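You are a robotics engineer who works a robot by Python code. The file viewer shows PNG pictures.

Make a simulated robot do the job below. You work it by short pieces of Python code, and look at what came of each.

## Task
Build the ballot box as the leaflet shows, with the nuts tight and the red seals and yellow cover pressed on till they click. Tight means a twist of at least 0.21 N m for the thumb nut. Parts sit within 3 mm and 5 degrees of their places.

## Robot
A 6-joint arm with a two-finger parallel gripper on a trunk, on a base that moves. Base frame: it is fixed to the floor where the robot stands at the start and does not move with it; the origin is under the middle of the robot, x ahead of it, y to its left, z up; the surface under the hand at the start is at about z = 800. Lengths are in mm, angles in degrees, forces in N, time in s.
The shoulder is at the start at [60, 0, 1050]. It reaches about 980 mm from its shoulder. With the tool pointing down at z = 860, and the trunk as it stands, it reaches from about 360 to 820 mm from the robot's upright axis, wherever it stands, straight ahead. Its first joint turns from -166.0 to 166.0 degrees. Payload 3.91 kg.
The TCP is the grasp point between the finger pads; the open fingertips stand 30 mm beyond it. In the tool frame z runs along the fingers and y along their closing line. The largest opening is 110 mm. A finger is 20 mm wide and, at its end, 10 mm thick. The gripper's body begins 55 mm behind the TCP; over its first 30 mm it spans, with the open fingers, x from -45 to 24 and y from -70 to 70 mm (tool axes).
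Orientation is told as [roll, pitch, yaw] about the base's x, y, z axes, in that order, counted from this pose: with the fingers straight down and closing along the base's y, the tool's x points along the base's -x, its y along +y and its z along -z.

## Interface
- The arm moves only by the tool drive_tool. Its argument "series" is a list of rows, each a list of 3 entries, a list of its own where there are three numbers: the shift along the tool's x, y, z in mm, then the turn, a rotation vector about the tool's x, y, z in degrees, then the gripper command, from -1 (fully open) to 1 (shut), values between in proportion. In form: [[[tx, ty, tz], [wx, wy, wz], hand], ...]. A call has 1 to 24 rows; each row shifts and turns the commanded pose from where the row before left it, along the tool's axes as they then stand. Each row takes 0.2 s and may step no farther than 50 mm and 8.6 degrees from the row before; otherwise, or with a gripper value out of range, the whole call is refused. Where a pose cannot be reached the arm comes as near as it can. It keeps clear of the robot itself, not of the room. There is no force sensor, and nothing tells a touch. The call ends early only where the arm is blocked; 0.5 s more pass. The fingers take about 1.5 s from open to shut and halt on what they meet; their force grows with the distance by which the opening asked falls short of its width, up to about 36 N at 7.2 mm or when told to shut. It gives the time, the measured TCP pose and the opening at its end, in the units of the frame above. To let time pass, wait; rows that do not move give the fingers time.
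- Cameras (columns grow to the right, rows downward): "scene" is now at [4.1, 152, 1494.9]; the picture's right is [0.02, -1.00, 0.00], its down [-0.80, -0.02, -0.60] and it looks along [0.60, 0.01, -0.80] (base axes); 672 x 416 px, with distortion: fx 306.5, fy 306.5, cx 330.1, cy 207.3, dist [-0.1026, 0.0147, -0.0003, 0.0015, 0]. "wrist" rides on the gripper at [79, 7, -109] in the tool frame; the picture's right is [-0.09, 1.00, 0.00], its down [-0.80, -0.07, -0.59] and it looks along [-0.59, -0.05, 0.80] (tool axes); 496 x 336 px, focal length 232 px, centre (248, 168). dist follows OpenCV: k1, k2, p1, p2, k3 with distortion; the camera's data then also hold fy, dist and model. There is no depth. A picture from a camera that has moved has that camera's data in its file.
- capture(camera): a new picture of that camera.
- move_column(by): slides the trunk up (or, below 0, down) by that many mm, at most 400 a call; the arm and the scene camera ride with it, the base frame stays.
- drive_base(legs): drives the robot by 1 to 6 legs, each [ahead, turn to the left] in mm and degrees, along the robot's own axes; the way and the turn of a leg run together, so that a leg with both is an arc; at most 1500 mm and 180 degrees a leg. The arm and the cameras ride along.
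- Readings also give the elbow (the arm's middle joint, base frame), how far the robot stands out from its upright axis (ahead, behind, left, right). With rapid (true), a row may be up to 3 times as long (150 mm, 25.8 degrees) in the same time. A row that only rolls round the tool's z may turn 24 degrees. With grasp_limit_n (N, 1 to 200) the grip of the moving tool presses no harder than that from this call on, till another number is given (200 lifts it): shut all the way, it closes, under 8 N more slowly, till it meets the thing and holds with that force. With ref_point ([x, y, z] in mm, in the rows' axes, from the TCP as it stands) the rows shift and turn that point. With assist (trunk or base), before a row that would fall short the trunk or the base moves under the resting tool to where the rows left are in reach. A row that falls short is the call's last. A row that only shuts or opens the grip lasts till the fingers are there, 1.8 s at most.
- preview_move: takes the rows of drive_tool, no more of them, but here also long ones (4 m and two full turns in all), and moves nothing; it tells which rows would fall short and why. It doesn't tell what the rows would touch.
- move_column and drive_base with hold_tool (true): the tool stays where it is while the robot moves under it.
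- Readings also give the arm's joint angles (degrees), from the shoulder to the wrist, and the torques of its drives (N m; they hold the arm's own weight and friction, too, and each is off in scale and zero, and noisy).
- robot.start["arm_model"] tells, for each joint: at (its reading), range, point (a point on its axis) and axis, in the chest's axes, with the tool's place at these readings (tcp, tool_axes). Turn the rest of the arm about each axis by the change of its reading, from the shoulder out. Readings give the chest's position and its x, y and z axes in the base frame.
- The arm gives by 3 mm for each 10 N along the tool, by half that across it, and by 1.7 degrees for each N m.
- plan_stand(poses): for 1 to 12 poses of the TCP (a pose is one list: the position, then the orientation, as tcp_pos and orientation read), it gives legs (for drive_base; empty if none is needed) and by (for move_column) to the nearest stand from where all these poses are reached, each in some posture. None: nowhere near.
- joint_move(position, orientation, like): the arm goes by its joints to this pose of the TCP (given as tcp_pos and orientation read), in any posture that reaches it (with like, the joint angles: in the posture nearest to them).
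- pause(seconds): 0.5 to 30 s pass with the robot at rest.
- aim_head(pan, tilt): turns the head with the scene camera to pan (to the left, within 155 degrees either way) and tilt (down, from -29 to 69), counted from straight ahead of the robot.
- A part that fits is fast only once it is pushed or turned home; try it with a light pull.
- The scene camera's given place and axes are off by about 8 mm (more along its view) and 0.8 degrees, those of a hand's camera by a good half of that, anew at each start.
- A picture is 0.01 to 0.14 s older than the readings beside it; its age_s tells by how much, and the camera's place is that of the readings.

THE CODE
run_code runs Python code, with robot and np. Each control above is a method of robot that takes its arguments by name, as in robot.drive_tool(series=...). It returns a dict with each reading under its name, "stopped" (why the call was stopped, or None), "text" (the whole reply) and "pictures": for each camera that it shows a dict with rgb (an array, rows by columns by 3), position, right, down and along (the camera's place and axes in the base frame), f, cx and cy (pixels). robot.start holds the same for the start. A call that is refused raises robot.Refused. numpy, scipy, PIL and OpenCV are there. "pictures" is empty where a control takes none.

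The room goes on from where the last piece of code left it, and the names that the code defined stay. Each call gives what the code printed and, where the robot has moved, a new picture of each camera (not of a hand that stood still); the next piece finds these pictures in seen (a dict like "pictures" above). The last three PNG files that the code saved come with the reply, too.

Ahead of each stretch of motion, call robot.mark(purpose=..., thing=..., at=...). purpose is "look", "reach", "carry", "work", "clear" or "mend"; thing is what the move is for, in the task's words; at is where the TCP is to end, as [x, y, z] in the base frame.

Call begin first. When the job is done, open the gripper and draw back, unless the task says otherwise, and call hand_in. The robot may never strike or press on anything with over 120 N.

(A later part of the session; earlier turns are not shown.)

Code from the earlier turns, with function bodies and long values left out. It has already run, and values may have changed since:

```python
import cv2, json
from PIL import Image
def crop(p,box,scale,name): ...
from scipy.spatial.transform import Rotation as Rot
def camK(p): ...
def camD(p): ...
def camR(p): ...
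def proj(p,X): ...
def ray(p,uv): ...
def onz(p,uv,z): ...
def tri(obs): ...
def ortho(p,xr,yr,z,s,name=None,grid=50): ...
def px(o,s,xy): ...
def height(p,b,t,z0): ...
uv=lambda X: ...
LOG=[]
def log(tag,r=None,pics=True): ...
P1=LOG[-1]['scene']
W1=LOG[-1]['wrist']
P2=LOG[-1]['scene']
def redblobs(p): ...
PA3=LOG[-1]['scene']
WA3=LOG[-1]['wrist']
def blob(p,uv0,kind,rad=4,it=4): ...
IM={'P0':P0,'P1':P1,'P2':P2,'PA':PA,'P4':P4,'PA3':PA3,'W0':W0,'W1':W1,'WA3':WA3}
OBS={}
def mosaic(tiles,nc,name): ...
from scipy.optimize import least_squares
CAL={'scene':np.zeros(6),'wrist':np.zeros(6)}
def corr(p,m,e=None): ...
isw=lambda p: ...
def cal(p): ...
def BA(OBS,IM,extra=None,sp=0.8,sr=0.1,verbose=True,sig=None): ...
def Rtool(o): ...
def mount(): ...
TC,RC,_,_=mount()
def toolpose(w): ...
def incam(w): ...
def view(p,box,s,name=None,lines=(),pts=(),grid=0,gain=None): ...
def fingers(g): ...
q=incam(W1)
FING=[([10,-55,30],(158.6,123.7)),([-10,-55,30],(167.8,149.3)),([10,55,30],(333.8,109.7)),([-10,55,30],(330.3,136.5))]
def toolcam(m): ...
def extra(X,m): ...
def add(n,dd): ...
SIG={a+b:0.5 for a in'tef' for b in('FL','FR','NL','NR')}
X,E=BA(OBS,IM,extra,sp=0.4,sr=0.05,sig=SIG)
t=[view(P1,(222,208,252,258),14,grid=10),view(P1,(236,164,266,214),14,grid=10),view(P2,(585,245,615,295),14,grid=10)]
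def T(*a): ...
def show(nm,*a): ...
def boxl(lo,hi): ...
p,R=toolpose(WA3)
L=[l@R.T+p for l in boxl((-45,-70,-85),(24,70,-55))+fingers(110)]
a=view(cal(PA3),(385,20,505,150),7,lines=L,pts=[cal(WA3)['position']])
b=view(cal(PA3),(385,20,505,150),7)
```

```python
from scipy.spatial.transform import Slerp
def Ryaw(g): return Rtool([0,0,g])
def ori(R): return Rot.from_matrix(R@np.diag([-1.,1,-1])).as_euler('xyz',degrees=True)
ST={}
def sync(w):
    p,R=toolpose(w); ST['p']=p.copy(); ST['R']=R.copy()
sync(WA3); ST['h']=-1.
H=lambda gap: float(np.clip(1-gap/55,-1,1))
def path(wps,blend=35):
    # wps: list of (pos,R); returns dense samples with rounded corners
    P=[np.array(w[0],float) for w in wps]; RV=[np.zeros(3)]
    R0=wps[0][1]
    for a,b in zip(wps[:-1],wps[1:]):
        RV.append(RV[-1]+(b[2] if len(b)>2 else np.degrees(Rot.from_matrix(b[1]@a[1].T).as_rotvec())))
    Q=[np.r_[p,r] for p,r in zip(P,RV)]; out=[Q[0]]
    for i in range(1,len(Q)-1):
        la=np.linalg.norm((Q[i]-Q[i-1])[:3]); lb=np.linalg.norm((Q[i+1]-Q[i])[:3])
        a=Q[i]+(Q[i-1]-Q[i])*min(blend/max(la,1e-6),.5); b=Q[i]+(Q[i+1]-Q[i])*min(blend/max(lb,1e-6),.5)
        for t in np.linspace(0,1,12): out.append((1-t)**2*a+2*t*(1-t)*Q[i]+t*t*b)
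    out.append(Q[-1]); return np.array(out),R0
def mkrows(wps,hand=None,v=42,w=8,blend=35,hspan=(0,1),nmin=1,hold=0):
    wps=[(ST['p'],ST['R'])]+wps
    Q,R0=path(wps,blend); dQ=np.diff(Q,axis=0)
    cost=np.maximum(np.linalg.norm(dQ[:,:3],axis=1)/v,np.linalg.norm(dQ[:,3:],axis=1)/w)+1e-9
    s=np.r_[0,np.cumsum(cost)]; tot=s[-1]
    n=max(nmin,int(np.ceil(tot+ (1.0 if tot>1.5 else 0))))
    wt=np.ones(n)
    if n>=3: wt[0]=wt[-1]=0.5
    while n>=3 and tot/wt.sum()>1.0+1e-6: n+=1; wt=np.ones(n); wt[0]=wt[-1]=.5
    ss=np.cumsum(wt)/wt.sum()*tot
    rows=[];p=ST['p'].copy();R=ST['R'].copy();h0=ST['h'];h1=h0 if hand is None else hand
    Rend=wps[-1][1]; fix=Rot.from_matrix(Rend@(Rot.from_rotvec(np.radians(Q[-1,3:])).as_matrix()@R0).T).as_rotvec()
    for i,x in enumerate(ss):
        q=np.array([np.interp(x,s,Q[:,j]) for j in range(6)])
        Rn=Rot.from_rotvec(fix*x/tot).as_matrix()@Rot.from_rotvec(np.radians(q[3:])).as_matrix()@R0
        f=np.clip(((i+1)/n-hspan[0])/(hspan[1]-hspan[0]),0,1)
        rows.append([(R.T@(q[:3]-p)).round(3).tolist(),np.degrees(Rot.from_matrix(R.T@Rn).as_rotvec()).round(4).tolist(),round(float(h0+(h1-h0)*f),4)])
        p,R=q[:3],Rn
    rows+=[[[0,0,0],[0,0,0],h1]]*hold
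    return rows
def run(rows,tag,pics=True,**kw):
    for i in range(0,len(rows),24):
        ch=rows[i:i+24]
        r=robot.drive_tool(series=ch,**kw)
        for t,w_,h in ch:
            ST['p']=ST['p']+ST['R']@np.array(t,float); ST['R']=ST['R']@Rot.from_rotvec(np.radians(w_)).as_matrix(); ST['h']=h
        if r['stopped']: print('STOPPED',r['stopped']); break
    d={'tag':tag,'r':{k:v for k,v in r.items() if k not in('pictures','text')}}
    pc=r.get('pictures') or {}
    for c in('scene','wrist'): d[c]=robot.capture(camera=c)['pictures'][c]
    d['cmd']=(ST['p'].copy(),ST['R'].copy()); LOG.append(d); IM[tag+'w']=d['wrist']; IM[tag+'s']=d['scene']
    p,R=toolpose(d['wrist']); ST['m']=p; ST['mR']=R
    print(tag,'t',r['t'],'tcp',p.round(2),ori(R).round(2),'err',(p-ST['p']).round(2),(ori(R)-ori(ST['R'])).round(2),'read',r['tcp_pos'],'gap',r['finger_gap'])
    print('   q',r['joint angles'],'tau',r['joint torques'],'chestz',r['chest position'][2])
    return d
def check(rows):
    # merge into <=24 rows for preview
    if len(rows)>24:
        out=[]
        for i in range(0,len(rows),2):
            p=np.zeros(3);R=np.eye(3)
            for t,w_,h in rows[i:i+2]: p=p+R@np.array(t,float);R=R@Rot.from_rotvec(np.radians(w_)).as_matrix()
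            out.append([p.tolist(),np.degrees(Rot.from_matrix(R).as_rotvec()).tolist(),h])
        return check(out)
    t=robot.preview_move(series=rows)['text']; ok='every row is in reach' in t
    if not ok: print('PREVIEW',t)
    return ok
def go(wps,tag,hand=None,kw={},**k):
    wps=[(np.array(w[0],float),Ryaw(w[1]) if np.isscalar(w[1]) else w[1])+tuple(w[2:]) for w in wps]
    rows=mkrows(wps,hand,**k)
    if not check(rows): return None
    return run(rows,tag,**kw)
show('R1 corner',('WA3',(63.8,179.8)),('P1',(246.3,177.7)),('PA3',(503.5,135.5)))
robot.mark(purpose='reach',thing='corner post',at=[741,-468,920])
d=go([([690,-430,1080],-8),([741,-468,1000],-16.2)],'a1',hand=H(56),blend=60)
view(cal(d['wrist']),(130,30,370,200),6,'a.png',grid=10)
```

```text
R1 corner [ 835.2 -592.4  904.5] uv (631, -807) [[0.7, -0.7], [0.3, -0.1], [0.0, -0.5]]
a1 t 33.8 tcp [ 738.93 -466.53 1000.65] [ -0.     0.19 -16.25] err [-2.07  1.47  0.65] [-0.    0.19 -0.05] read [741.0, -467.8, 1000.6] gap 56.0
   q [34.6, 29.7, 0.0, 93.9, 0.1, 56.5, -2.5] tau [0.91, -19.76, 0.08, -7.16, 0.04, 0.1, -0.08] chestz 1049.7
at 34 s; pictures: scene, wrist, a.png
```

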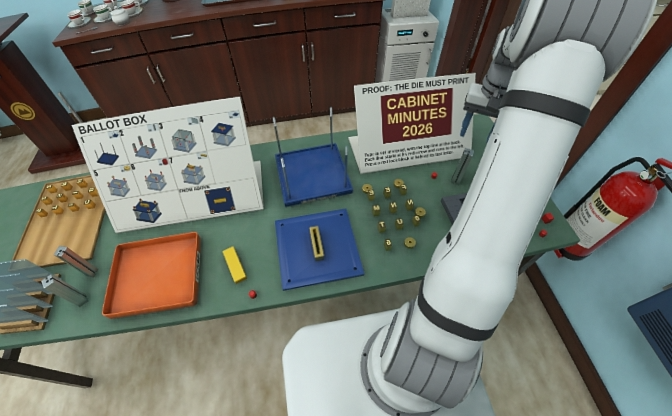

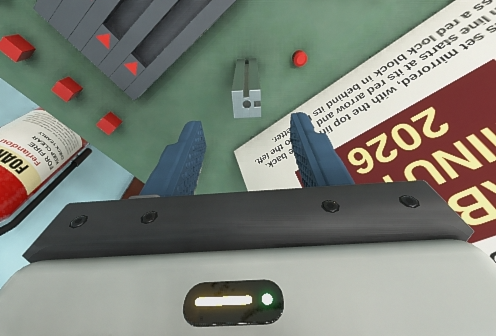

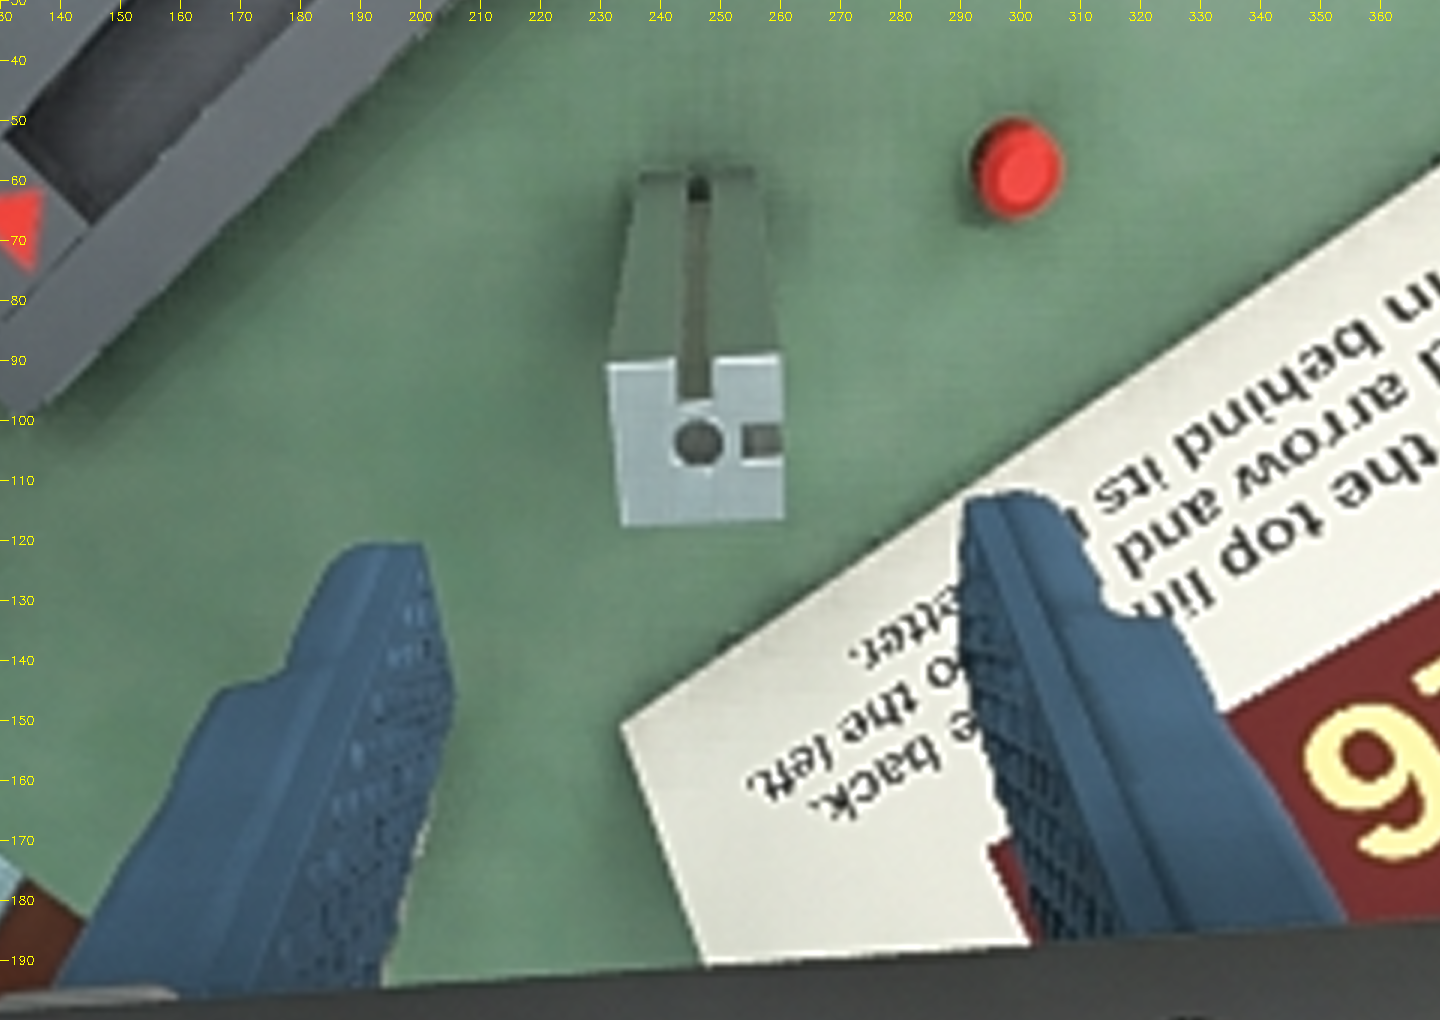

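```python
for n in('PA3','a1s'): print({k:v for k,v in IM[n].items() if k in('position','right','down','along')})
for n in('P1','P2'): print(IM[n]['position'])
print(LOG[-1]['r'])
from scipy.ndimage import map_coordinates, gaussian_filter1d
def edgepts(p,segs,rng=2.5,step=1.0,minc=8,trim=1.5):
    im=p['rgb'].astype(float); out=[]
    for si,(a,b) in enumerate(segs):
        A_,B_=proj(p,[a,b]); L=np.linalg.norm(B_-A_)
        if L<2*trim+.5: continue
        t=(B_-A_)/L; nn=np.array([-t[1],t[0]]); ds=np.arange(-rng-1,rng+1.01,.25)
        for s_ in np.arange(trim,L-trim+1e-6,step):
            c=A_+t*s_; pts=c+ds[:,None]*nn
            if pts.min()<1 or pts[:,0].max()>im.shape[1]-2 or pts[:,1].max()>im.shape[0]-2: continue
            pr=np.stack([np.mean([map_coordinates(im[...,k],[pts[:,1]+o*t[1],pts[:,0]+o*t[0]],order=1) for o in(-.5,0,.5)],0) for k in range(3)],1)
            g=np.linalg.norm(gaussian_filter1d(pr,2,axis=0,order=1,mode='nearest'),axis=1)*4
            i=4+np.argmax(g[4:-4])
            if g[i]<minc or i in(4,len(g)-5): continue
            o=0.5*(g[i-1]-g[i+1])/(g[i-1]-2*g[i]+g[i+1]-1e-9)
            out.append((si,c+(ds[i]+o*.25)*nn,g[i]))
    return out
def fit(views,model,x0,free=None,rngs=(3,2,1.2),prior=None,minc=8,trim=1.5,verbose=True):
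    x=np.array(x0,float); free=list(range(len(x))) if free is None else list(free)
    for rng in rngs:
        EP=[edgepts(p,model(x,i),rng,minc=minc,trim=trim) for i,p in enumerate(views)]
        def f(y):
            xx=x.copy(); xx[free]=y; res=[]
            for i,(p,ep) in enumerate(zip(views,EP)):
                if not ep: continue
                S_=np.array(model(xx,i),float); Q=proj(p,S_.reshape(-1,3)).reshape(-1,2,2)
                si=np.array([e[0] for e in ep]); q=np.array([e[1] for e in ep])
                t=Q[si,1]-Q[si,0]; t/=np.linalg.norm(t,axis=1,keepdims=True)
                res.append((q-Q[si,0])[:,0]*t[:,1]-(q-Q[si,0])[:,1]*t[:,0])
            if prior: res.append(np.array(prior(xx),float))
            return np.concatenate(res)
        s=least_squares(f,x[free],loss='cauchy',f_scale=.4); x[free]=s.x
    if verbose: print('fit',x.round(2),'n',[len(e) for e in EP],'mad',np.median(abs(s.fun)).round(2))
    return x
def place(pts,x,y,g):
    c,s=np.cos(np.radians(g)),np.sin(np.radians(g)); P=np.array(pts,float)
    return np.stack([x+c*P[...,0]-s*P[...,1],y+s*P[...,0]+c*P[...,1],P[...,2]],-1)
def posttop(z,a=12,g=2.5,d=6):
    o=[(-a,-a),(a,-a),(a,a),(g,a),(g,a-d),(-g,a-d),(-g,a),(-a,a),(-a,g),(-a+d,g),(-a+d,-g),(-a,-g),(-a,-a)]
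    return [[(*o[i],z),(*o[i+1],z)] for i in range(len(o)-1)]
def circle(r,z,n=8,c=(0,0)):
    an=np.linspace(0,2*np.pi,n+1); r=r/np.cos(np.pi/n)*(1+np.cos(np.pi/n))/2 if False else r*2/(1+np.cos(np.pi/n))
    return [[(c[0]+r*np.cos(an[i]),c[1]+r*np.sin(an[i]),z),(c[0]+r*np.cos(an[i+1]),c[1]+r*np.sin(an[i+1]),z)] for i in range(n)]
w=cal(IM['a1w'])
print(show('R2',('a1w',(246.4,103.7)),('P2',(604.9,261.7)),('PA3',(467.5,151.7)),('P1',(231.6,222.9))))
for z in(912,920):
    c=onz(w,(246.4,103.7),z)[0]
    m=lambda x,i:place(posttop(x[2],x[4],x[5],x[6]),x[0],x[1],x[3])
    xp=fit([w],m,[c[0],c[1],z,-16,12,2.5,6],free=[0,1,3,4,5,6],trim=1)
    print(onz(w,[(236.3,58.8),(255.5,58.3)],800))
view(w,(215,45,280,125),12,'a.png',lines=m(xp,0),grid=10)
```

```text
{'position': array([ 115. , -172.5, 1492.1]), 'right': array([ 0.1041, -0.9946,  0.    ]), 'down': array([-0.8157, -0.0854, -0.5722]), 'along': array([ 0.5691,  0.0596, -0.8201])}
{'position': array([ 115.2, -172.6, 1492.1]), 'right': array([ 1.041e-01, -9.946e-01, -1.000e-04]), 'down': array([-0.8158, -0.0854, -0.572 ]), 'along': array([ 0.5689,  0.0596, -0.8202])}
[ 293.8 -306.8 1495.1]
[ 281.8 -200.3 1475.4]
{'stopped': None, 't': 33.8, 'tcp_pos': [741.0, -467.8, 1000.6], 'orientation': [0.1, 0.2, -16.3], 'finger_gap': 56.0, 'joint angles': [34.6, 29.7, 0.0, 93.9, 0.1, 56.5, -2.5], 'joint torques': [0.91, -19.76, 0.08, -7.16, 0.04, 0.1, -0.08], 'elbow': [429.7, -364.1, 1376.2], "joints allow a turn about the tool's z of": [170.0, -170.0], 'trunk travel left (down, up)': [-475.0, 135.0], 'robot x, y, heading': [154.6, -305.3, 15.7], 'stands out': [579.0, 260.0, 263.0, 378.0], 'chest position': [152.5, -303.8, 1049.7], 'chest axes': [[0.9621, 0.2728, -0.0002], [-0.2728, 0.9621, 0.0001], [0.0002, 0.0, 1.0]], 'head pan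, tilt': [-9.9, 55.1]}
R2 [ 741.  -467.8  916.1] uv (576, -660) [[-0.3, 0.4], [-0.5, -0.1], [0.5, -0.1], [-0.3, 0.3]]
[ 741.03554327 -467.78921144  916.05923132]
fit [ 742.34 -468.1   912.    -18.16   12.2     2.53    5.89] n [119] mad 0.11
[[ 723.92959567 -474.7192003   800.        ]
 [ 731.83459575 -452.6762017   800.        ]]
fit [ 739.58 -466.97  920.    -18.16   11.7     2.42    5.65] n [119] mad 0.11
[[ 723.92959567 -474.7192003   800.        ]
 [ 731.83459575 -452.6762017   800.        ]]
at 34 s; pictures: a.png
```

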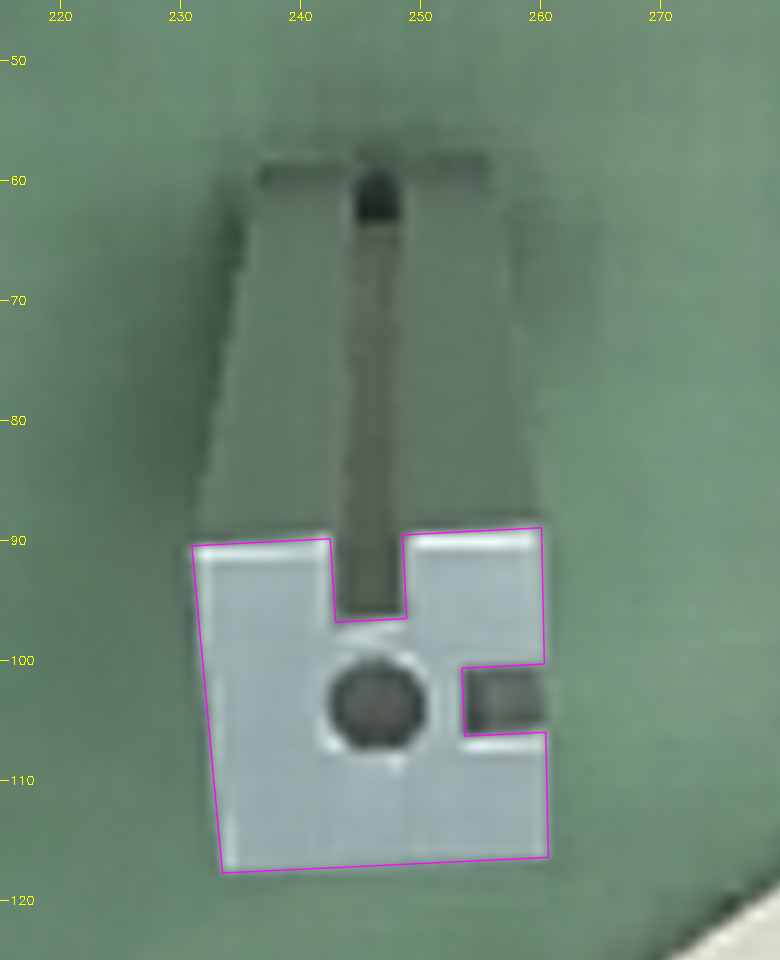

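```python
def resync(): ST['p']=ST['m'].copy(); ST['R']=ST['mR'].copy()
def grip(h,tag,**kw): return run([[[0,0,0],[0,0,0],h]],tag,**kw)
resync()
d=go([([741.3,-467.7,919],-18.2)],'a2',hand=H(40),v=32)
w=cal(d['wrist'])
m=lambda x,i:place(posttop(x[2],x[4],x[5],x[6]),x[0],x[1],x[3])
xp=fit([cal(IM['a1w']),w],m,[741.3,-467.7,915,-18.2,12,2.5,6],trim=1)
view(w,(190,70,310,195),8,'a.png',lines=m(xp,0),grid=10)
```

```text
a2 t 35.1 tcp [ 743.94 -469.23  919.3 ] [  0.19  -0.22 -17.9 ] err [ 2.64 -1.54  0.3 ] [ 0.19 -0.22  0.3 ] read [743.2, -469.7, 919.1] gap 39.9
   q [34.7, 36.4, 0.0, 96.8, 0.4, 46.6, -1.2] tau [-0.43, -21.28, 0.22, -5.91, -0.01, -0.07, 0.02] chestz 1049.8
fit [ 741.27 -467.85  914.91  -18.13   12.03    2.57    5.79] n [120, 82] mad 0.14
at 35 s; pictures: scene, wrist, a.png
```

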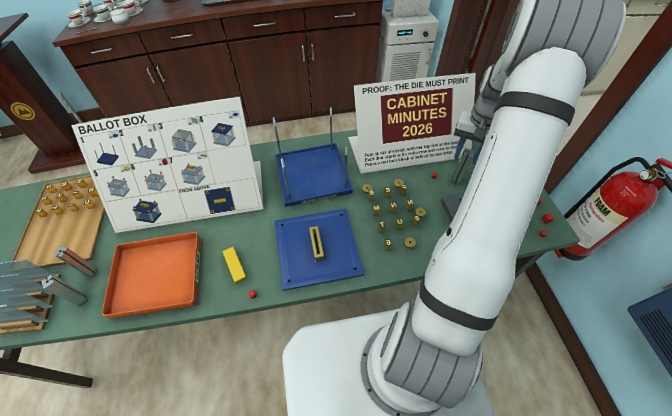

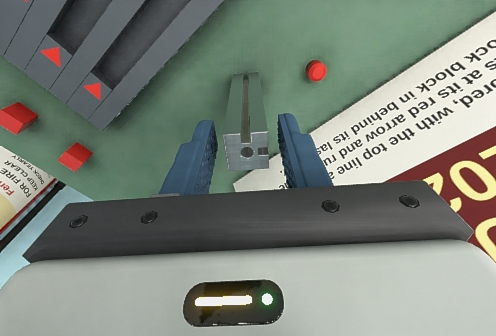

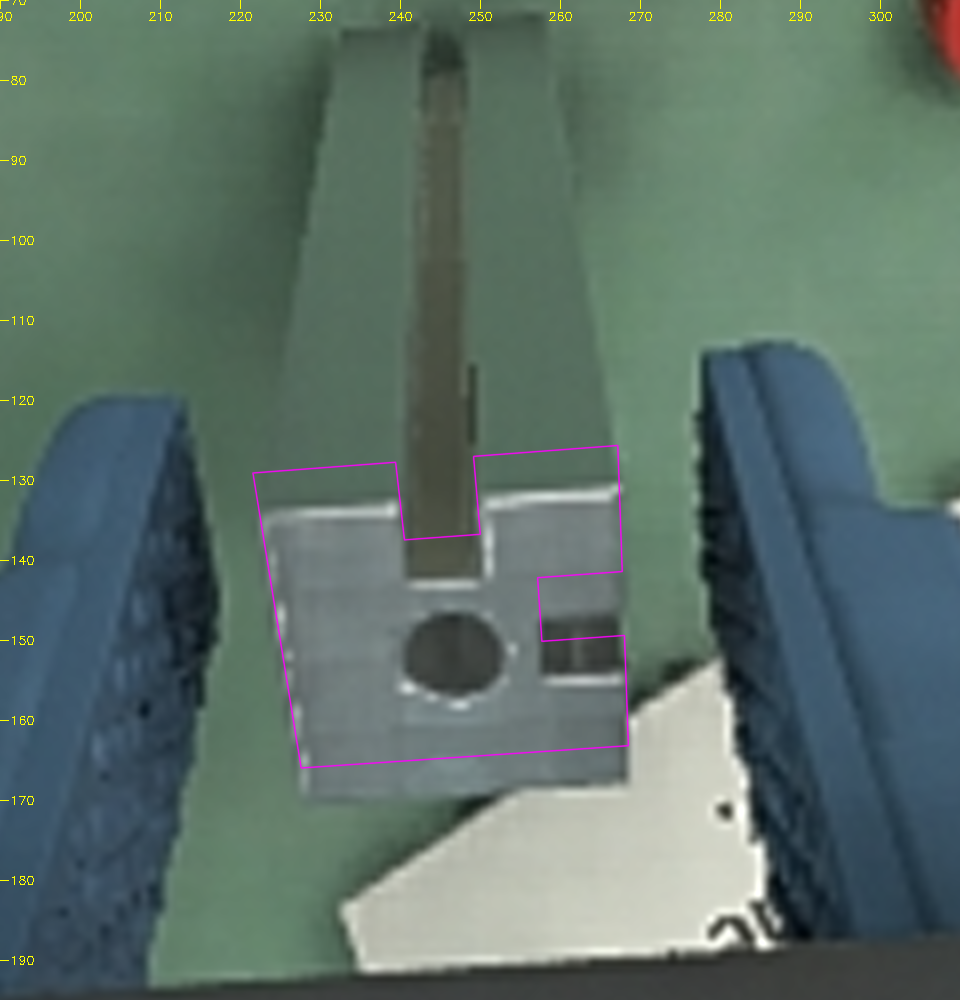

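```python
def hcam(w):
    # camera in a 'level hand' frame: x forward (away from camera), y left, z up, origin TCP
    q=toolcam(CAL['wrist']); F=np.diag([-1.,1,-1]); q=dict(q)
    for k in('position','right','down','along'): q[k]=F@q[k]
    q['rgb']=w['rgb']; return q
mp=lambda x,i:place(posttop(x[2],12,2.55,5.85),x[0],x[1],x[3])
for n,x0 in(('a1w',[2.5,-0.5,-85,-2]),('a2w',[0,0.5,-4,0])):
    xp=fit([hcam(IM[n])],mp,x0,trim=1)
view(hcam(IM['a2w']),(190,70,310,195),8,'a.png',lines=mp(xp,0)+[l@np.diag([-1,1,-1]) for l in fingers(39.9)],grid=10)
```

```text
fit [  2.78  -0.42 -85.34  -1.91] n [122] mad 0.1
fit [-0.89  0.52 -2.66 -0.53] n [167] mad 0.17
Traceback (most recent call last):
  File "code21", line 10, in <module>
    view(hcam(IM['a2w']),(190,70,310,195),8,'a.png',lines=mp(xp,0)+[l@np.diag([-1,1,-1]) for l in fingers(39.9)],grid=10)
                                                          ~~~~~~~~^~~~~~~~~~~~~~~~~~~~~~~~~~~~~~~~~~~~~~~~~~~~~~
ValueError: operands could not be broadcast together with shapes (12,2,3) (2,4,3)
at 35 s; pictures: none, as the robot has not moved
```

```python
d=grip(1,'a3')
xp=fit([hcam(IM['a3w'])],mp,[-0.8,0.3,-2.7,0],trim=1)
view(hcam(IM['a3w']),(190,60,310,195),8,'a.png',lines=list(mp(xp,0))+[l@np.diag([-1,1,-1]) for l in fingers(d['r']['finger_gap'])],grid=10)
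```

```text
a3 t 35.8 tcp [ 742.93 -469.4   919.44] [  0.08  -0.09 -18.48] err [ 1.63 -1.7   0.44] [ 0.08 -0.09 -0.28] read [743.1, -469.8, 920.2] gap 24.0
   q [34.7, 36.3, 0.0, 96.8, 0.3, 46.7, -0.7] tau [0.03, -21.07, 0.05, -6.5, -0.1, 0.11, 0.02] chestz 1049.8
fit [-0.75  0.06 -2.65  0.16] n [177] mad 0.18
at 36 s; pictures: scene, wrist, a.png
```

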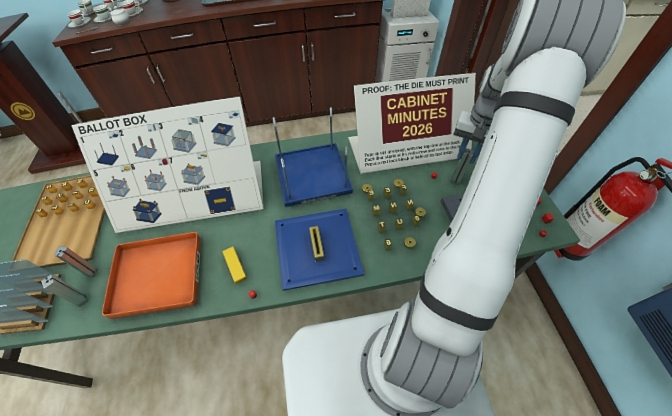

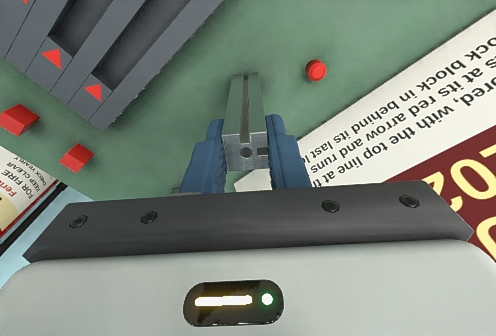

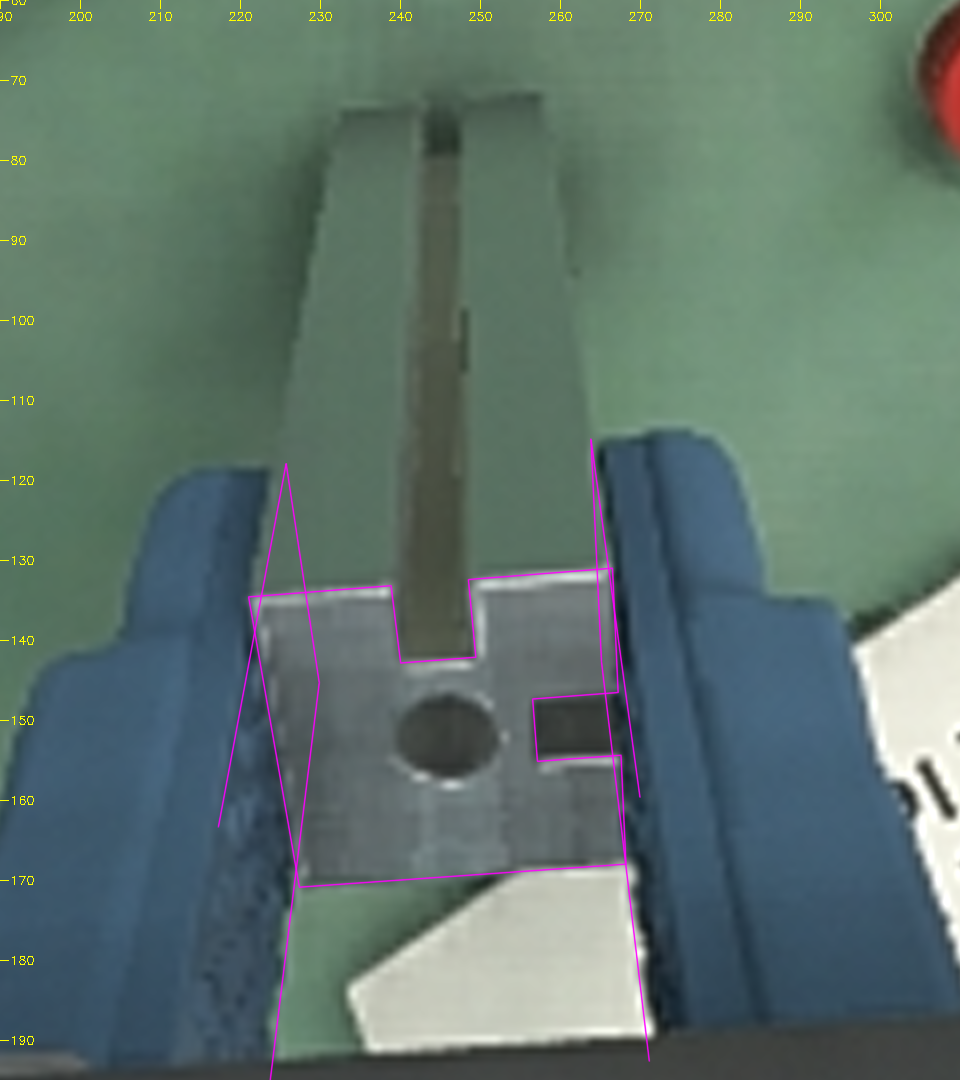

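```python
ST['p']=np.array([743.2,-469.4,919.5]); ST['R']=Ryaw(-18.2)
robot.mark(purpose='carry',thing='corner post',at=[676.5,-144.1,932])
d=go([([740,-467,1030],-22),([690,-230,1150],-64),([677,-145,1148],-70.5)],'a4',blend=70)
view(cal(d['wrist']),(190,20,310,195),6,'a.png',grid=10,pts=[X['eNR'],X['tNR'],X['fNR']])
view(cal(d['scene']),(300,20,400,200),6,'b.png',grid=10)
```

```text
a4 t 38.7 tcp [ 676.89 -145.63 1147.81] [  0.27   0.2  -70.56] err [-0.11 -0.63 -0.19] [ 0.27  0.2  -0.06] read [676.7, -147.0, 1146.5] gap 24.0
   q [-1.0, 12.5, 0.0, 95.7, 0.1, 71.5, 87.3] tau [-0.46, -15.23, 0.1, -8.18, -0.1, 0.09, 0.04] chestz 1049.7
at 39 s; pictures: scene, wrist, a.png, b.png
```

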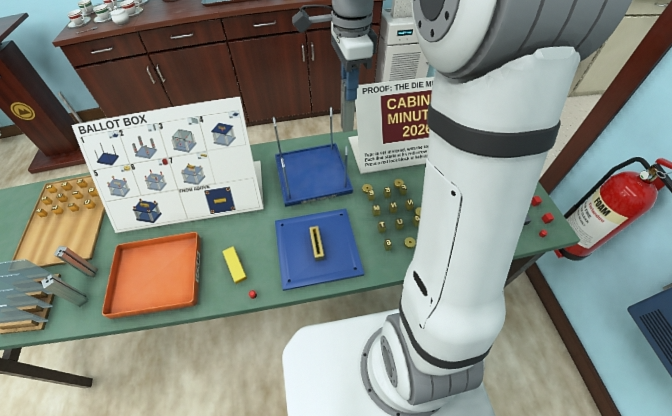

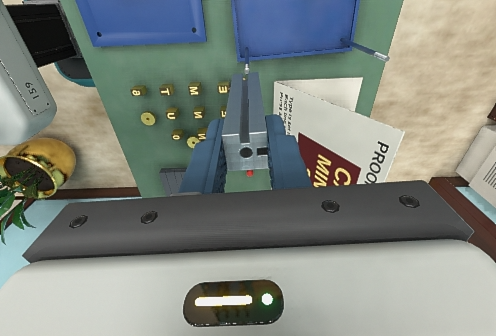

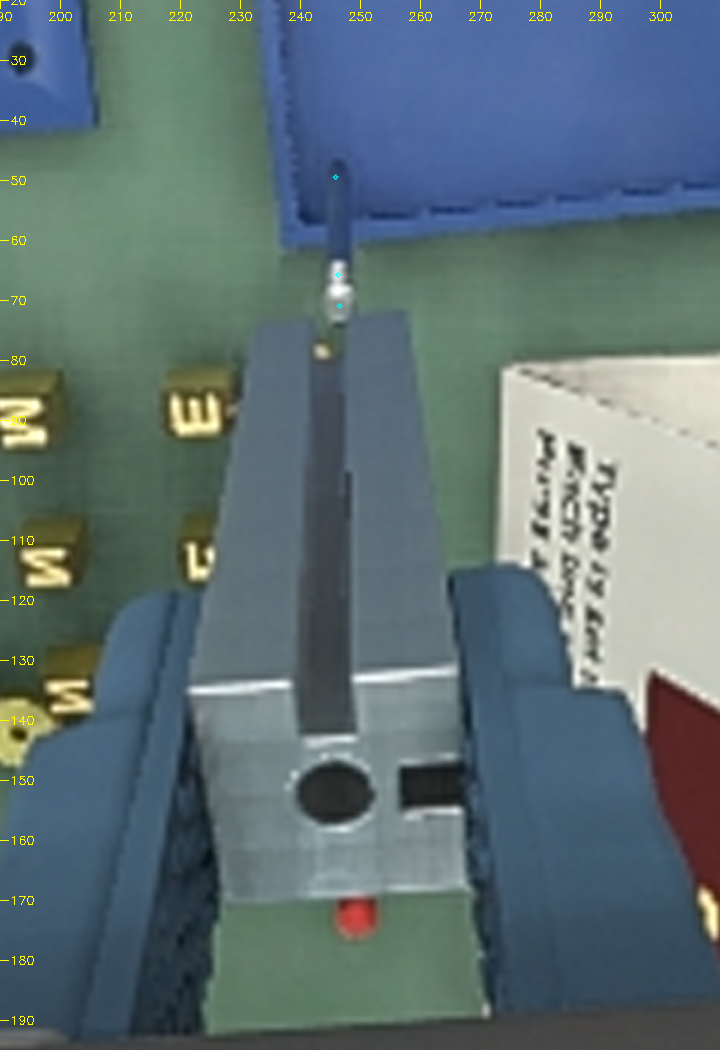

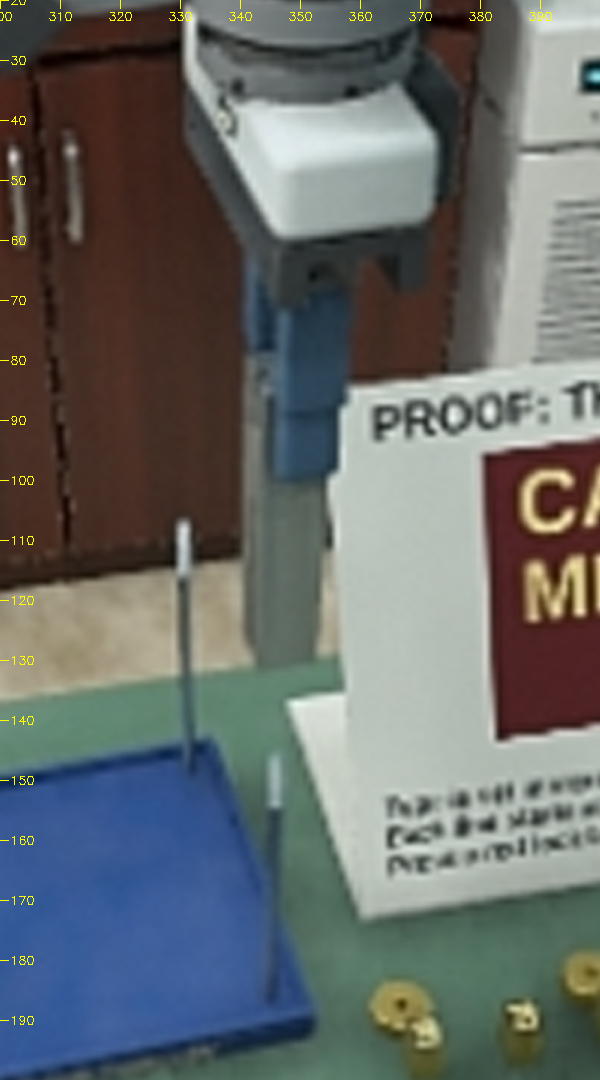

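```python
def postmodel(x,i=0):
    # x: top centre xyz, yaw, tilt fwd(dx per dz), tilt side, height
    a=12;g=2.55;dd=5.85;Hh=x[6]
    segs=posttop(0,a,g,dd)+[[(-a,-a,-36),(-a,-a,-Hh)],[(-a,a,-36),(-a,a,-Hh)],[(-a,-a,-Hh),(-a,-g,-Hh)],[(-a,g,-Hh),(-a,a,-Hh)],[(-a,g,0),(-a,g,-Hh)],[(-a,-g,0),(-a,-g,-Hh)]]
    R=Rot.from_euler('xyz',[x[5],x[4],x[3]],degrees=True).as_matrix()
    return np.array(segs,float)@R.T+x[:3]
hw=hcam(IM['a4w'])
for Hh in(115,118,120):
    xq=fit([hw],postmodel,[-0.8,0,-2.7,0,0,0,Hh],free=range(6),trim=1,minc=4,rngs=(2,1.5,1.2))
    R=Rot.from_euler('xyz',[xq[5],xq[4],xq[3]],degrees=True).as_matrix(); print('  bottom',(xq[:3]+R@[0,0,-Hh]).round(2))
view(hw,(222,40,272,90),20,'a.png',grid=5,lines=postmodel(xq))
view(hw,(335,30,400,70),16,'b.png',grid=5)
view(cal(IM['a4s']),(325,90,365,160),14,'c.png',grid=5)
```

```text
fit [-6.20e-01  1.00e-02 -2.95e+00 -3.50e-01  9.40e-01 -2.40e-01  1.15e+02] n [378] mad 0.22
  bottom [  -2.51   -0.47 -117.93]
fit [-6.60e-01  2.00e-02 -2.87e+00 -3.20e-01  5.80e-01 -2.80e-01  1.18e+02] n [378] mad 0.21
  bottom [  -1.86   -0.54 -120.87]
fit [-6.50e-01  2.00e-02 -2.87e+00 -3.10e-01  3.70e-01 -2.90e-01  1.20e+02] n [378] mad 0.21
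  bottom [  -1.42   -0.59 -122.87]
at 39 s; pictures: a.png, b.png, c.png
```

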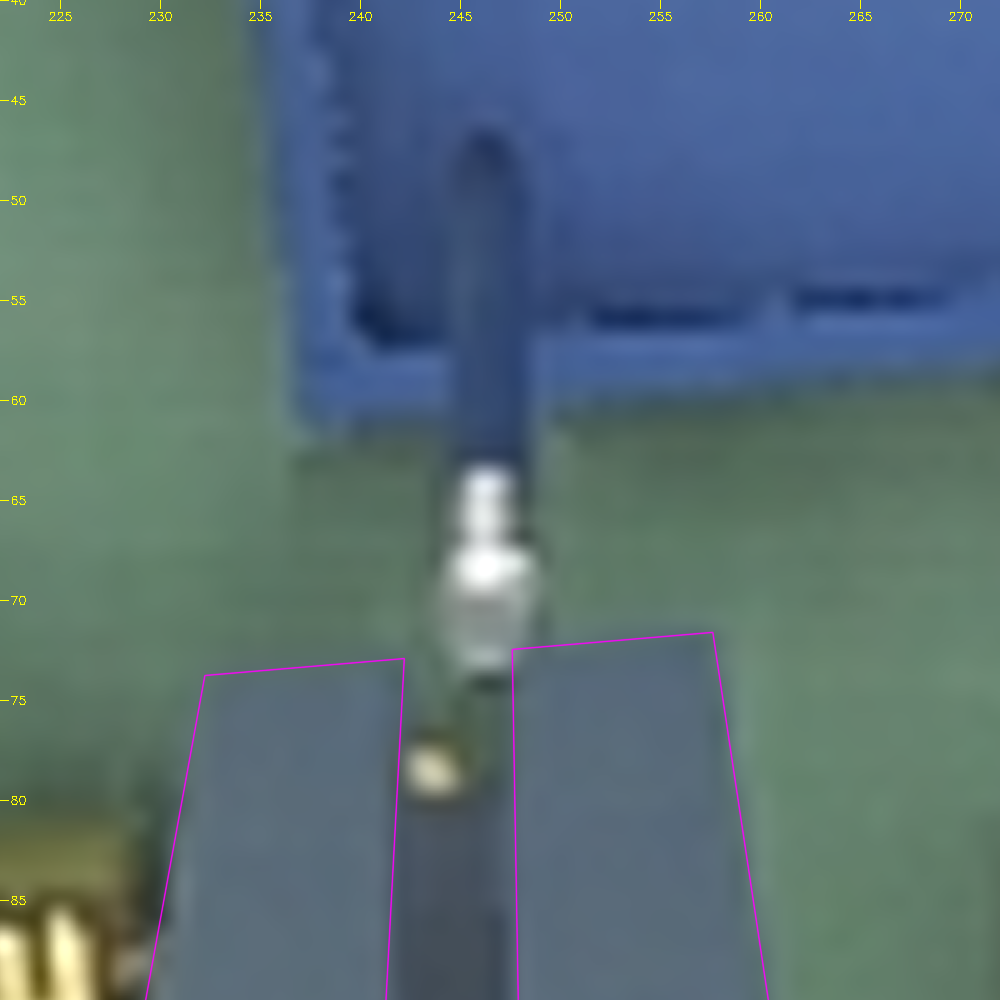

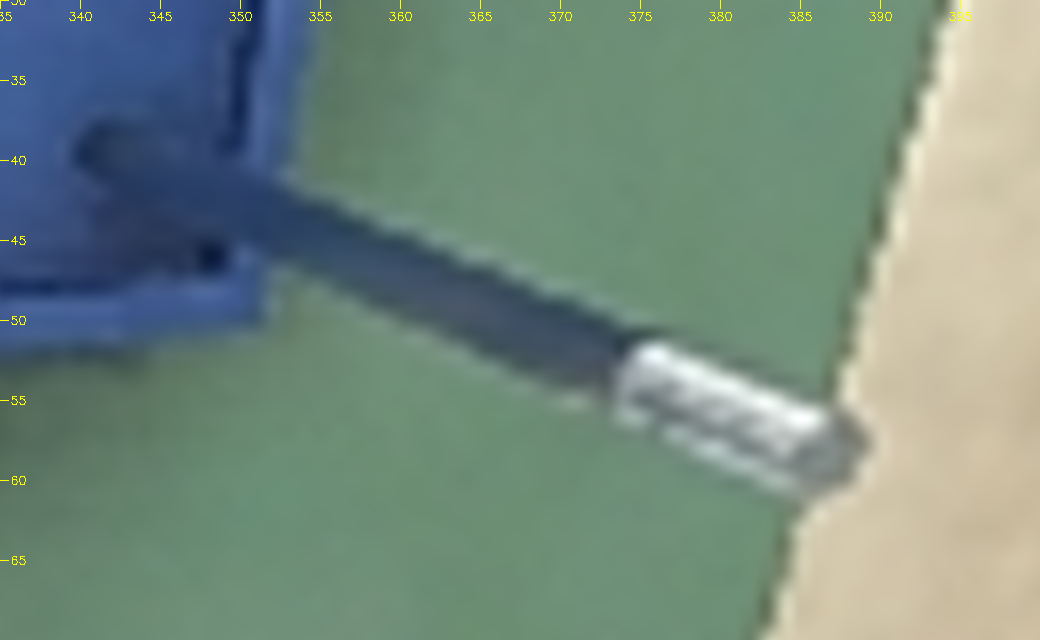

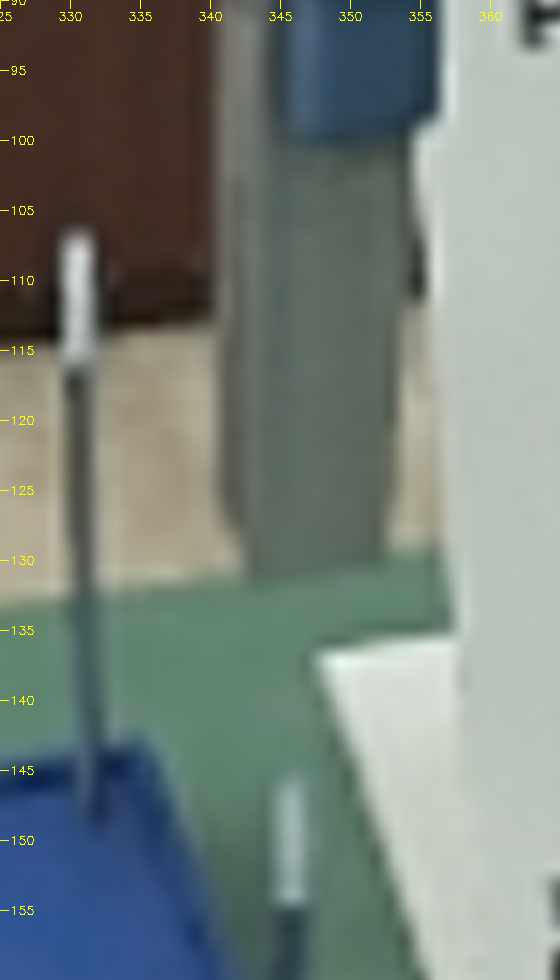

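```python
def auto(n,keys,X,show=None):
    p=cal(IM[n]); t=[]
    for k in keys:
        q=proj(p,X[k])[0]; dist=np.dot(X[k]-p['position'],p['along']); s=p['f']/dist
        kind={'n':'dark','h':'darkb','s':'red','c':'red'}[k[0]]
        rad={'n':6*s,'h':8*s,'s':17*s,'c':26*s}[k[0]]
        c=blob(p,q,kind,max(rad,2.6)); OBS[(n,k)]=c; print(n,k,c.round(1),(c-q).round(1))
auto('a4w',['hFR','hNR','n1','n2'],X)
auto('a1w',['s2','c1','c2'],X); auto('a2w',['s2','c1'],X)
add('a4w',{'eNR':(246.5,70.9),'fNR':(246.4,48.3),'tNR':(246.4,65.3),'eFR':(386.7,58.3),'tFR':(375.7,53.9),'fFR':(341.6,39.5),'signBL':(273.6,81.2)})
add('a1w',{'R2':(246.4,103.7),'signBR':(233.2,150.6)}); add('a2w',{'R2':(246.6,151.7),'signBR':(232.4,183.3)})
add('P2',{'R2':(604.9,261.7),'signBR':(613,259.3)}); add('PA3',{'R2':(467.5,151.7),'signBL':(360,173.5)}); add('P1',{'R2':(231.6,222.9),'signBR':(236.8,213.2),'signBL':(152,330)}); add('WA3',{'signBL':(286.5,144.5)})
SIG.update({'signBL':.8,'signBR':.6,'R2':.3})
def extra(X,m):
    q=toolcam(m); r=list(((proj(q,[a for a,b in FING])-np.array([b for a,b in FING]))/0.7).ravel())
    hs=[k for k in('hFL','hFR','hNR','hNL') if k in X]
    r+=[(X[k][2]-X[hs[0]][2])/0.3 for k in hs[1:]]
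    for a in 'etf':
        ks=[a+b for b in('NR','NL','FR','FL') if a+b in X]
        r+=[(X[k][2]-X[ks[0]][2])/0.2 for k in ks[1:]]
    for b in('NR','NL','FR','FL'):
        for a in 'tf':
            if a+b in X: r+=list((X[a+b]-X['e'+b])[:2]/0.15)
    for a,b in(('NR','NL'),('NL','FL'),('FL','FR'),('FR','NR')):
        r+=[(np.linalg.norm(X['e'+a]-X['e'+b])-160)/.15,(np.linalg.norm(X['h'+a]-X['h'+b])-160)/.15]
    for a,b in(('NR','FL'),('NL','FR')):
        r+=[(np.linalg.norm(X['e'+a]-X['e'+b])-160*2**.5)/.15,(np.linalg.norm(X['h'+a]-X['h'+b])-160*2**.5)/.15]
    return r
X,E=BA(OBS,IM,extra,sp=1.0,sr=0.1,sig=SIG)
np.set_printoptions(suppress=True)
xq=fit([hcam(IM['a4w'])],postmodel,[-0.8,0,-2.7,0,0,0,120],trim=1,minc=4,rngs=(2,1.5,1.2))
```

```text
a4w hFR [193.5  29.6] [-0.3 -0.4]
a4w hNR [98.6 33.9] [-0.7 -0.4]
a4w n1 [147.2 118.5] [-0.6 -0.5]
a4w n2 [193.4 142.4] [-0.3  0. ]
a1w s2 [300.   58.2] [ 1.3 -2.3]
a1w c1 [108.5 123.1] [ 0.  -1.8]
a1w c2 [65.5 88.5] [-0.8 -2.3]
a2w s2 [316.8  70.9] [1.1 1.3]
a2w c1 [ 74.2 156.8] [-0.1  0.6]
cost 40.93244214846026 n 373
scene [-0.6  -1.06  6.66  0.81 -0.82  0.76] [1.32 1.59 1.14 0.11 0.11 0.09]
wrist [ 0.75  6.76  7.33  0.37  0.16 -0.17] [0.39 0.44 0.62 0.12 0.1  0.09]
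P0 [-0.21  0.08  0.03 -0.04 -0.    0.03] {}
P1 [ 0.53  0.03 -0.29  0.01 -0.04 -0.01] {}
P2 [ 0.59 -0.14 -0.17  0.02  0.   -0.  ] {'fNL': [-0.1, 0.8], 'signBR': [-2.7, 1.6]}
P4 [ 0.04 -0.22 -0.01 -0.02 -0.   -0.01] {}
PA3 [-0.08  0.01  0.31 -0.   -0.   -0.02] {'signBL': [0.3, -0.7]}
W0 [-0.81  0.73  0.86  0.02  0.01  0.03] {}
W1 [-0.46  0.28 -0.39  0.02  0.06  0.02] {}
WA3 [-0.25 -0.4   0.14 -0.01  0.03 -0.05] {}
a1w [ 1.53 -0.72  0.25 -0.03 -0.05  0.  ] {}
a2w [-0.63  0.3  -0.19 -0.   -0.02  0.01] {'signBR': [-0.1, 1.2]}
a4w [ 0.01  0.05 -0.49  0.03 -0.    0.01] {}
R2 [ 743.1 -468.4  915.5] [1.3 0.8 1.9]
c1 [ 736.6 -672.   810.6] [1.2 1.5 1.7]
c2 [ 679.  -689.3  810.9] [1.2 1.4 1.7]
c3 [ 621.6 -706.8  811. ] [2.  1.6 2.8]
eFL [774.4  60.4 967.9] [0.9 0.7 1. ]
eFR [827.8 -90.4 968. ] [0.7 0.8 1. ]
eNL [623.6   7.1 967.9] [0.8 0.6 1. ]
eNR [ 676.9 -143.8  967.9] [0.7 0.6 1. ]
fFR [827.8 -90.4 814.2] [0.7 0.8 1.3]
fNL [623.6   7.1 814.2] [0.8 0.7 1.3]
fNR [ 676.9 -143.8  814.2] [0.7 0.6 1.3]
hFL [538.8  13.6 805.6] [0.8 0.6 1. ]
hFR [ 585.2 -139.5  805.7] [0.7 0.6 1. ]
hNL [385.7 -32.8 805.6] [0.7 0.6 1. ]
hNR [ 432.1 -185.9  805.6] [0.7 0.6 1. ]
n1 [ 513.8 -319.4  811.2] [0.7 0.7 1.3]
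n2 [ 610.9 -351.9  809.9] [0.8 0.7 1.4]
n3 [ 707.6 -296.6  811.5] [1.3 0.7 2. ]
n4 [ 680.8 -205.8  810.6] [1.1 0.7 1.8]
s1 [343.9  47.2 807.5] [1.6 1.4 4. ]
s2 [ 752.4 -403.9  806. ] [1.3 0.8 2.2]
s3 [ 572.4 -681.5  806. ] [1.8 1.5 2.7]
signBL [ 740.8 -185.4  804.4] [1.7 1.1 3.1]
signBR [ 835.6 -525.6  817.9] [4.8 2.6 7.1]
tFL [774.4  60.4 940.1] [0.9 0.7 1.1]
tFR [827.8 -90.4 940.2] [0.7 0.8 1.1]
tNL [623.6   7.1 940.2] [0.8 0.7 1.1]
tNR [ 676.9 -143.7  940.1] [0.7 0.6 1.1]
fit [ -0.67  -0.09  -2.89  -0.25   0.1   -0.23 121.04] n [378] mad 0.21
at 39 s; pictures: none, as the robot has not moved
```

```python
def postin(n,x0=[-0.8,0,-2.7,0,0,0,120]):
    xq=fit([hcam(IM[n])],postmodel,x0,free=range(6),trim=1,minc=4,rngs=(2.5,1.5,1.2))
    R=Rot.from_euler('xyz',[xq[5],xq[4],xq[3]],degrees=True).as_matrix(); b=xq[:3]+R@[0,0,-xq[6]]; print('  bottom',b.round(2)); return xq,b
xq,b=postin('a4w')
hw=hcam(IM['a4w'])
for q,z in(((246.5,70.9),967.9),((246.4,65.3),940.1),((246.4,48.3),814.2)):
    print(onz(hw,q,z-1147.4).round(2))
# scene: lateral position of post silhouette and rod
def profile_edges(p,rows,x0,x1):
    im=p['rgb'].astype(float); pr=im[rows[0]:rows[1]].mean(0)[x0:x1]
    return pr.round().astype(int)
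s=cal(IM['a4s'])
pc=np.array([676.9,-145.6,1147.4]); Rh=Rot.from_euler('z',-70.5,degrees=True).as_matrix()
def sil(x,i):
    c=lambda a,b_,z:(pc+Rh@np.array([a+x[0],b_,z]))
    return [[c(-12,12,-80),c(-12,12,-122)],[c(12,-12,-95),c(12,-12,-122)]]
xs=fit([s],sil,[-1],trim=.5,rngs=(2,1.5))
def rodc(p,Xr,z0,z1,half=3.5):
    # lateral offset (px and mm) of a thin bright/dark rod from its predicted axis
    A_,B_=proj(p,[[*Xr[:2],z0],[*Xr[:2],z1]]); L=np.linalg.norm(B_-A_);t=(B_-A_)/L;nn=np.array([-t[1],t[0]])
    ds=np.arange(-half,half+.01,.1); im=p['rgb'].astype(float)
    pr=np.mean([np.stack([map_coordinates(im[...,k],(A_+t*a+ds[:,None]*nn).T[::-1],order=1) for k in range(3)],1) for a in np.linspace(0,L,20)],0)
    bg=np.linspace(pr[:4].mean(0),pr[-4:].mean(0),len(ds)); wv=np.linalg.norm(pr-bg,axis=1); wv=np.clip(wv-.3*wv.max(),0,None)
    o=(wv*ds).sum()/wv.sum(); dist=np.dot([*Xr[:2],z0]-p['position'],p['along'])
    dirw=nn[0]*p['right']+nn[1]*p['down']
    return o,(o*dist/p['f']*dirw).round(2)
print(rodc(s,X['eNR'],944,964), rodc(s,X['eFR'],944,964))
print('post bottom by scene',pc+Rh@[xs[0],0,0],'rod',X['eNR'])
view(s,(325,90,365,160),14,'c.png',grid=5,lines=sil(xs,0)+[[X['eNR'],X['tNR']]])
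```

```text
fit [ -0.68  -0.09  -2.88  -0.26   0.22  -0.22 120.  ] n [378] mad 0.21
  bottom [  -1.13   -0.55 -122.87]
[[  -1.01   -0.23 -179.5 ]]
[[  -1.06   -0.45 -207.3 ]]
[[  -0.61   -0.96 -333.2 ]]
fit [-1.89] n [24] mad 0.16
(np.float64(-0.16468956261306827), array([-0.03,  0.41,  0.02])) (np.float64(-0.1876795713806448), array([-0.06,  0.52,  0.  ]))
post bottom by scene [ 676.26909739 -143.818386   1147.4       ] rod [ 676.93604671 -143.75298001  967.93574215]
at 39 s; pictures: c.png
```

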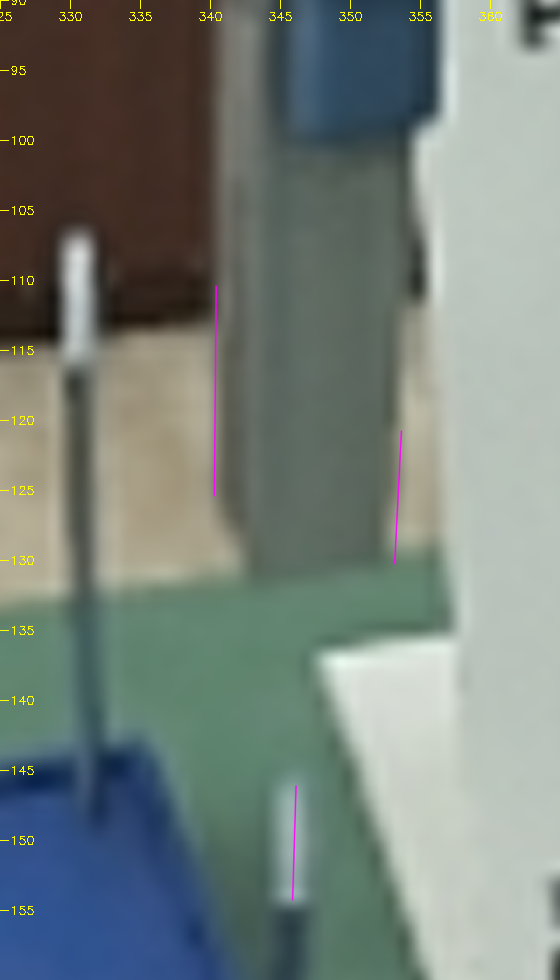

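```python
def rel(steps,tag,hand=None,**kw):
    # steps in hand frame (x fwd,y left,z up, optional yaw)
    h=ST['h'] if hand is None else hand
    rows=[[[-s[0],s[1],-s[2]],[0,0,-(s[3] if len(s)>3 else 0)],h] for s in steps]
    return run(rows,tag,**kw)
robot.mark(purpose='carry',thing='corner post',at=[676.9,-144.5,937])
d=rel([(0,.2,-12),(0,.2,-20),(0,0,-14),(0,0,-7),(0,0,-4),(0,0,-2.5),(0,0,-2)],'a5')
xq,b=postin('a5w')
a=view(hcam(IM['a5w']),(215,35,280,100),12,grid=5)
c=view(cal(IM['a5s']),(315,105,380,170),12,grid=5)
mosaic([a,c],2,'a.png')
```

```text
a5 t 40.6 tcp [ 677.42 -146.12 1085.43] [  0.22   0.12 -70.58] err [ 0.04 -1.25 -1.07] [ 0.22  0.12 -0.08] read [678.3, -145.7, 1083.9] gap 24.0
   q [-1.1, 15.3, 0.0, 102.0, 0.0, 62.4, 87.4] tau [-0.01, -15.81, -0.05, -7.69, -0.03, -0.07, -0.03] chestz 1049.7
fit [ -0.66  -0.1   -2.94  -0.17   0.23  -0.16 120.  ] n [366] mad 0.19
  bottom [  -1.15   -0.43 -122.93]
at 41 s; pictures: scene, wrist, a.png
```

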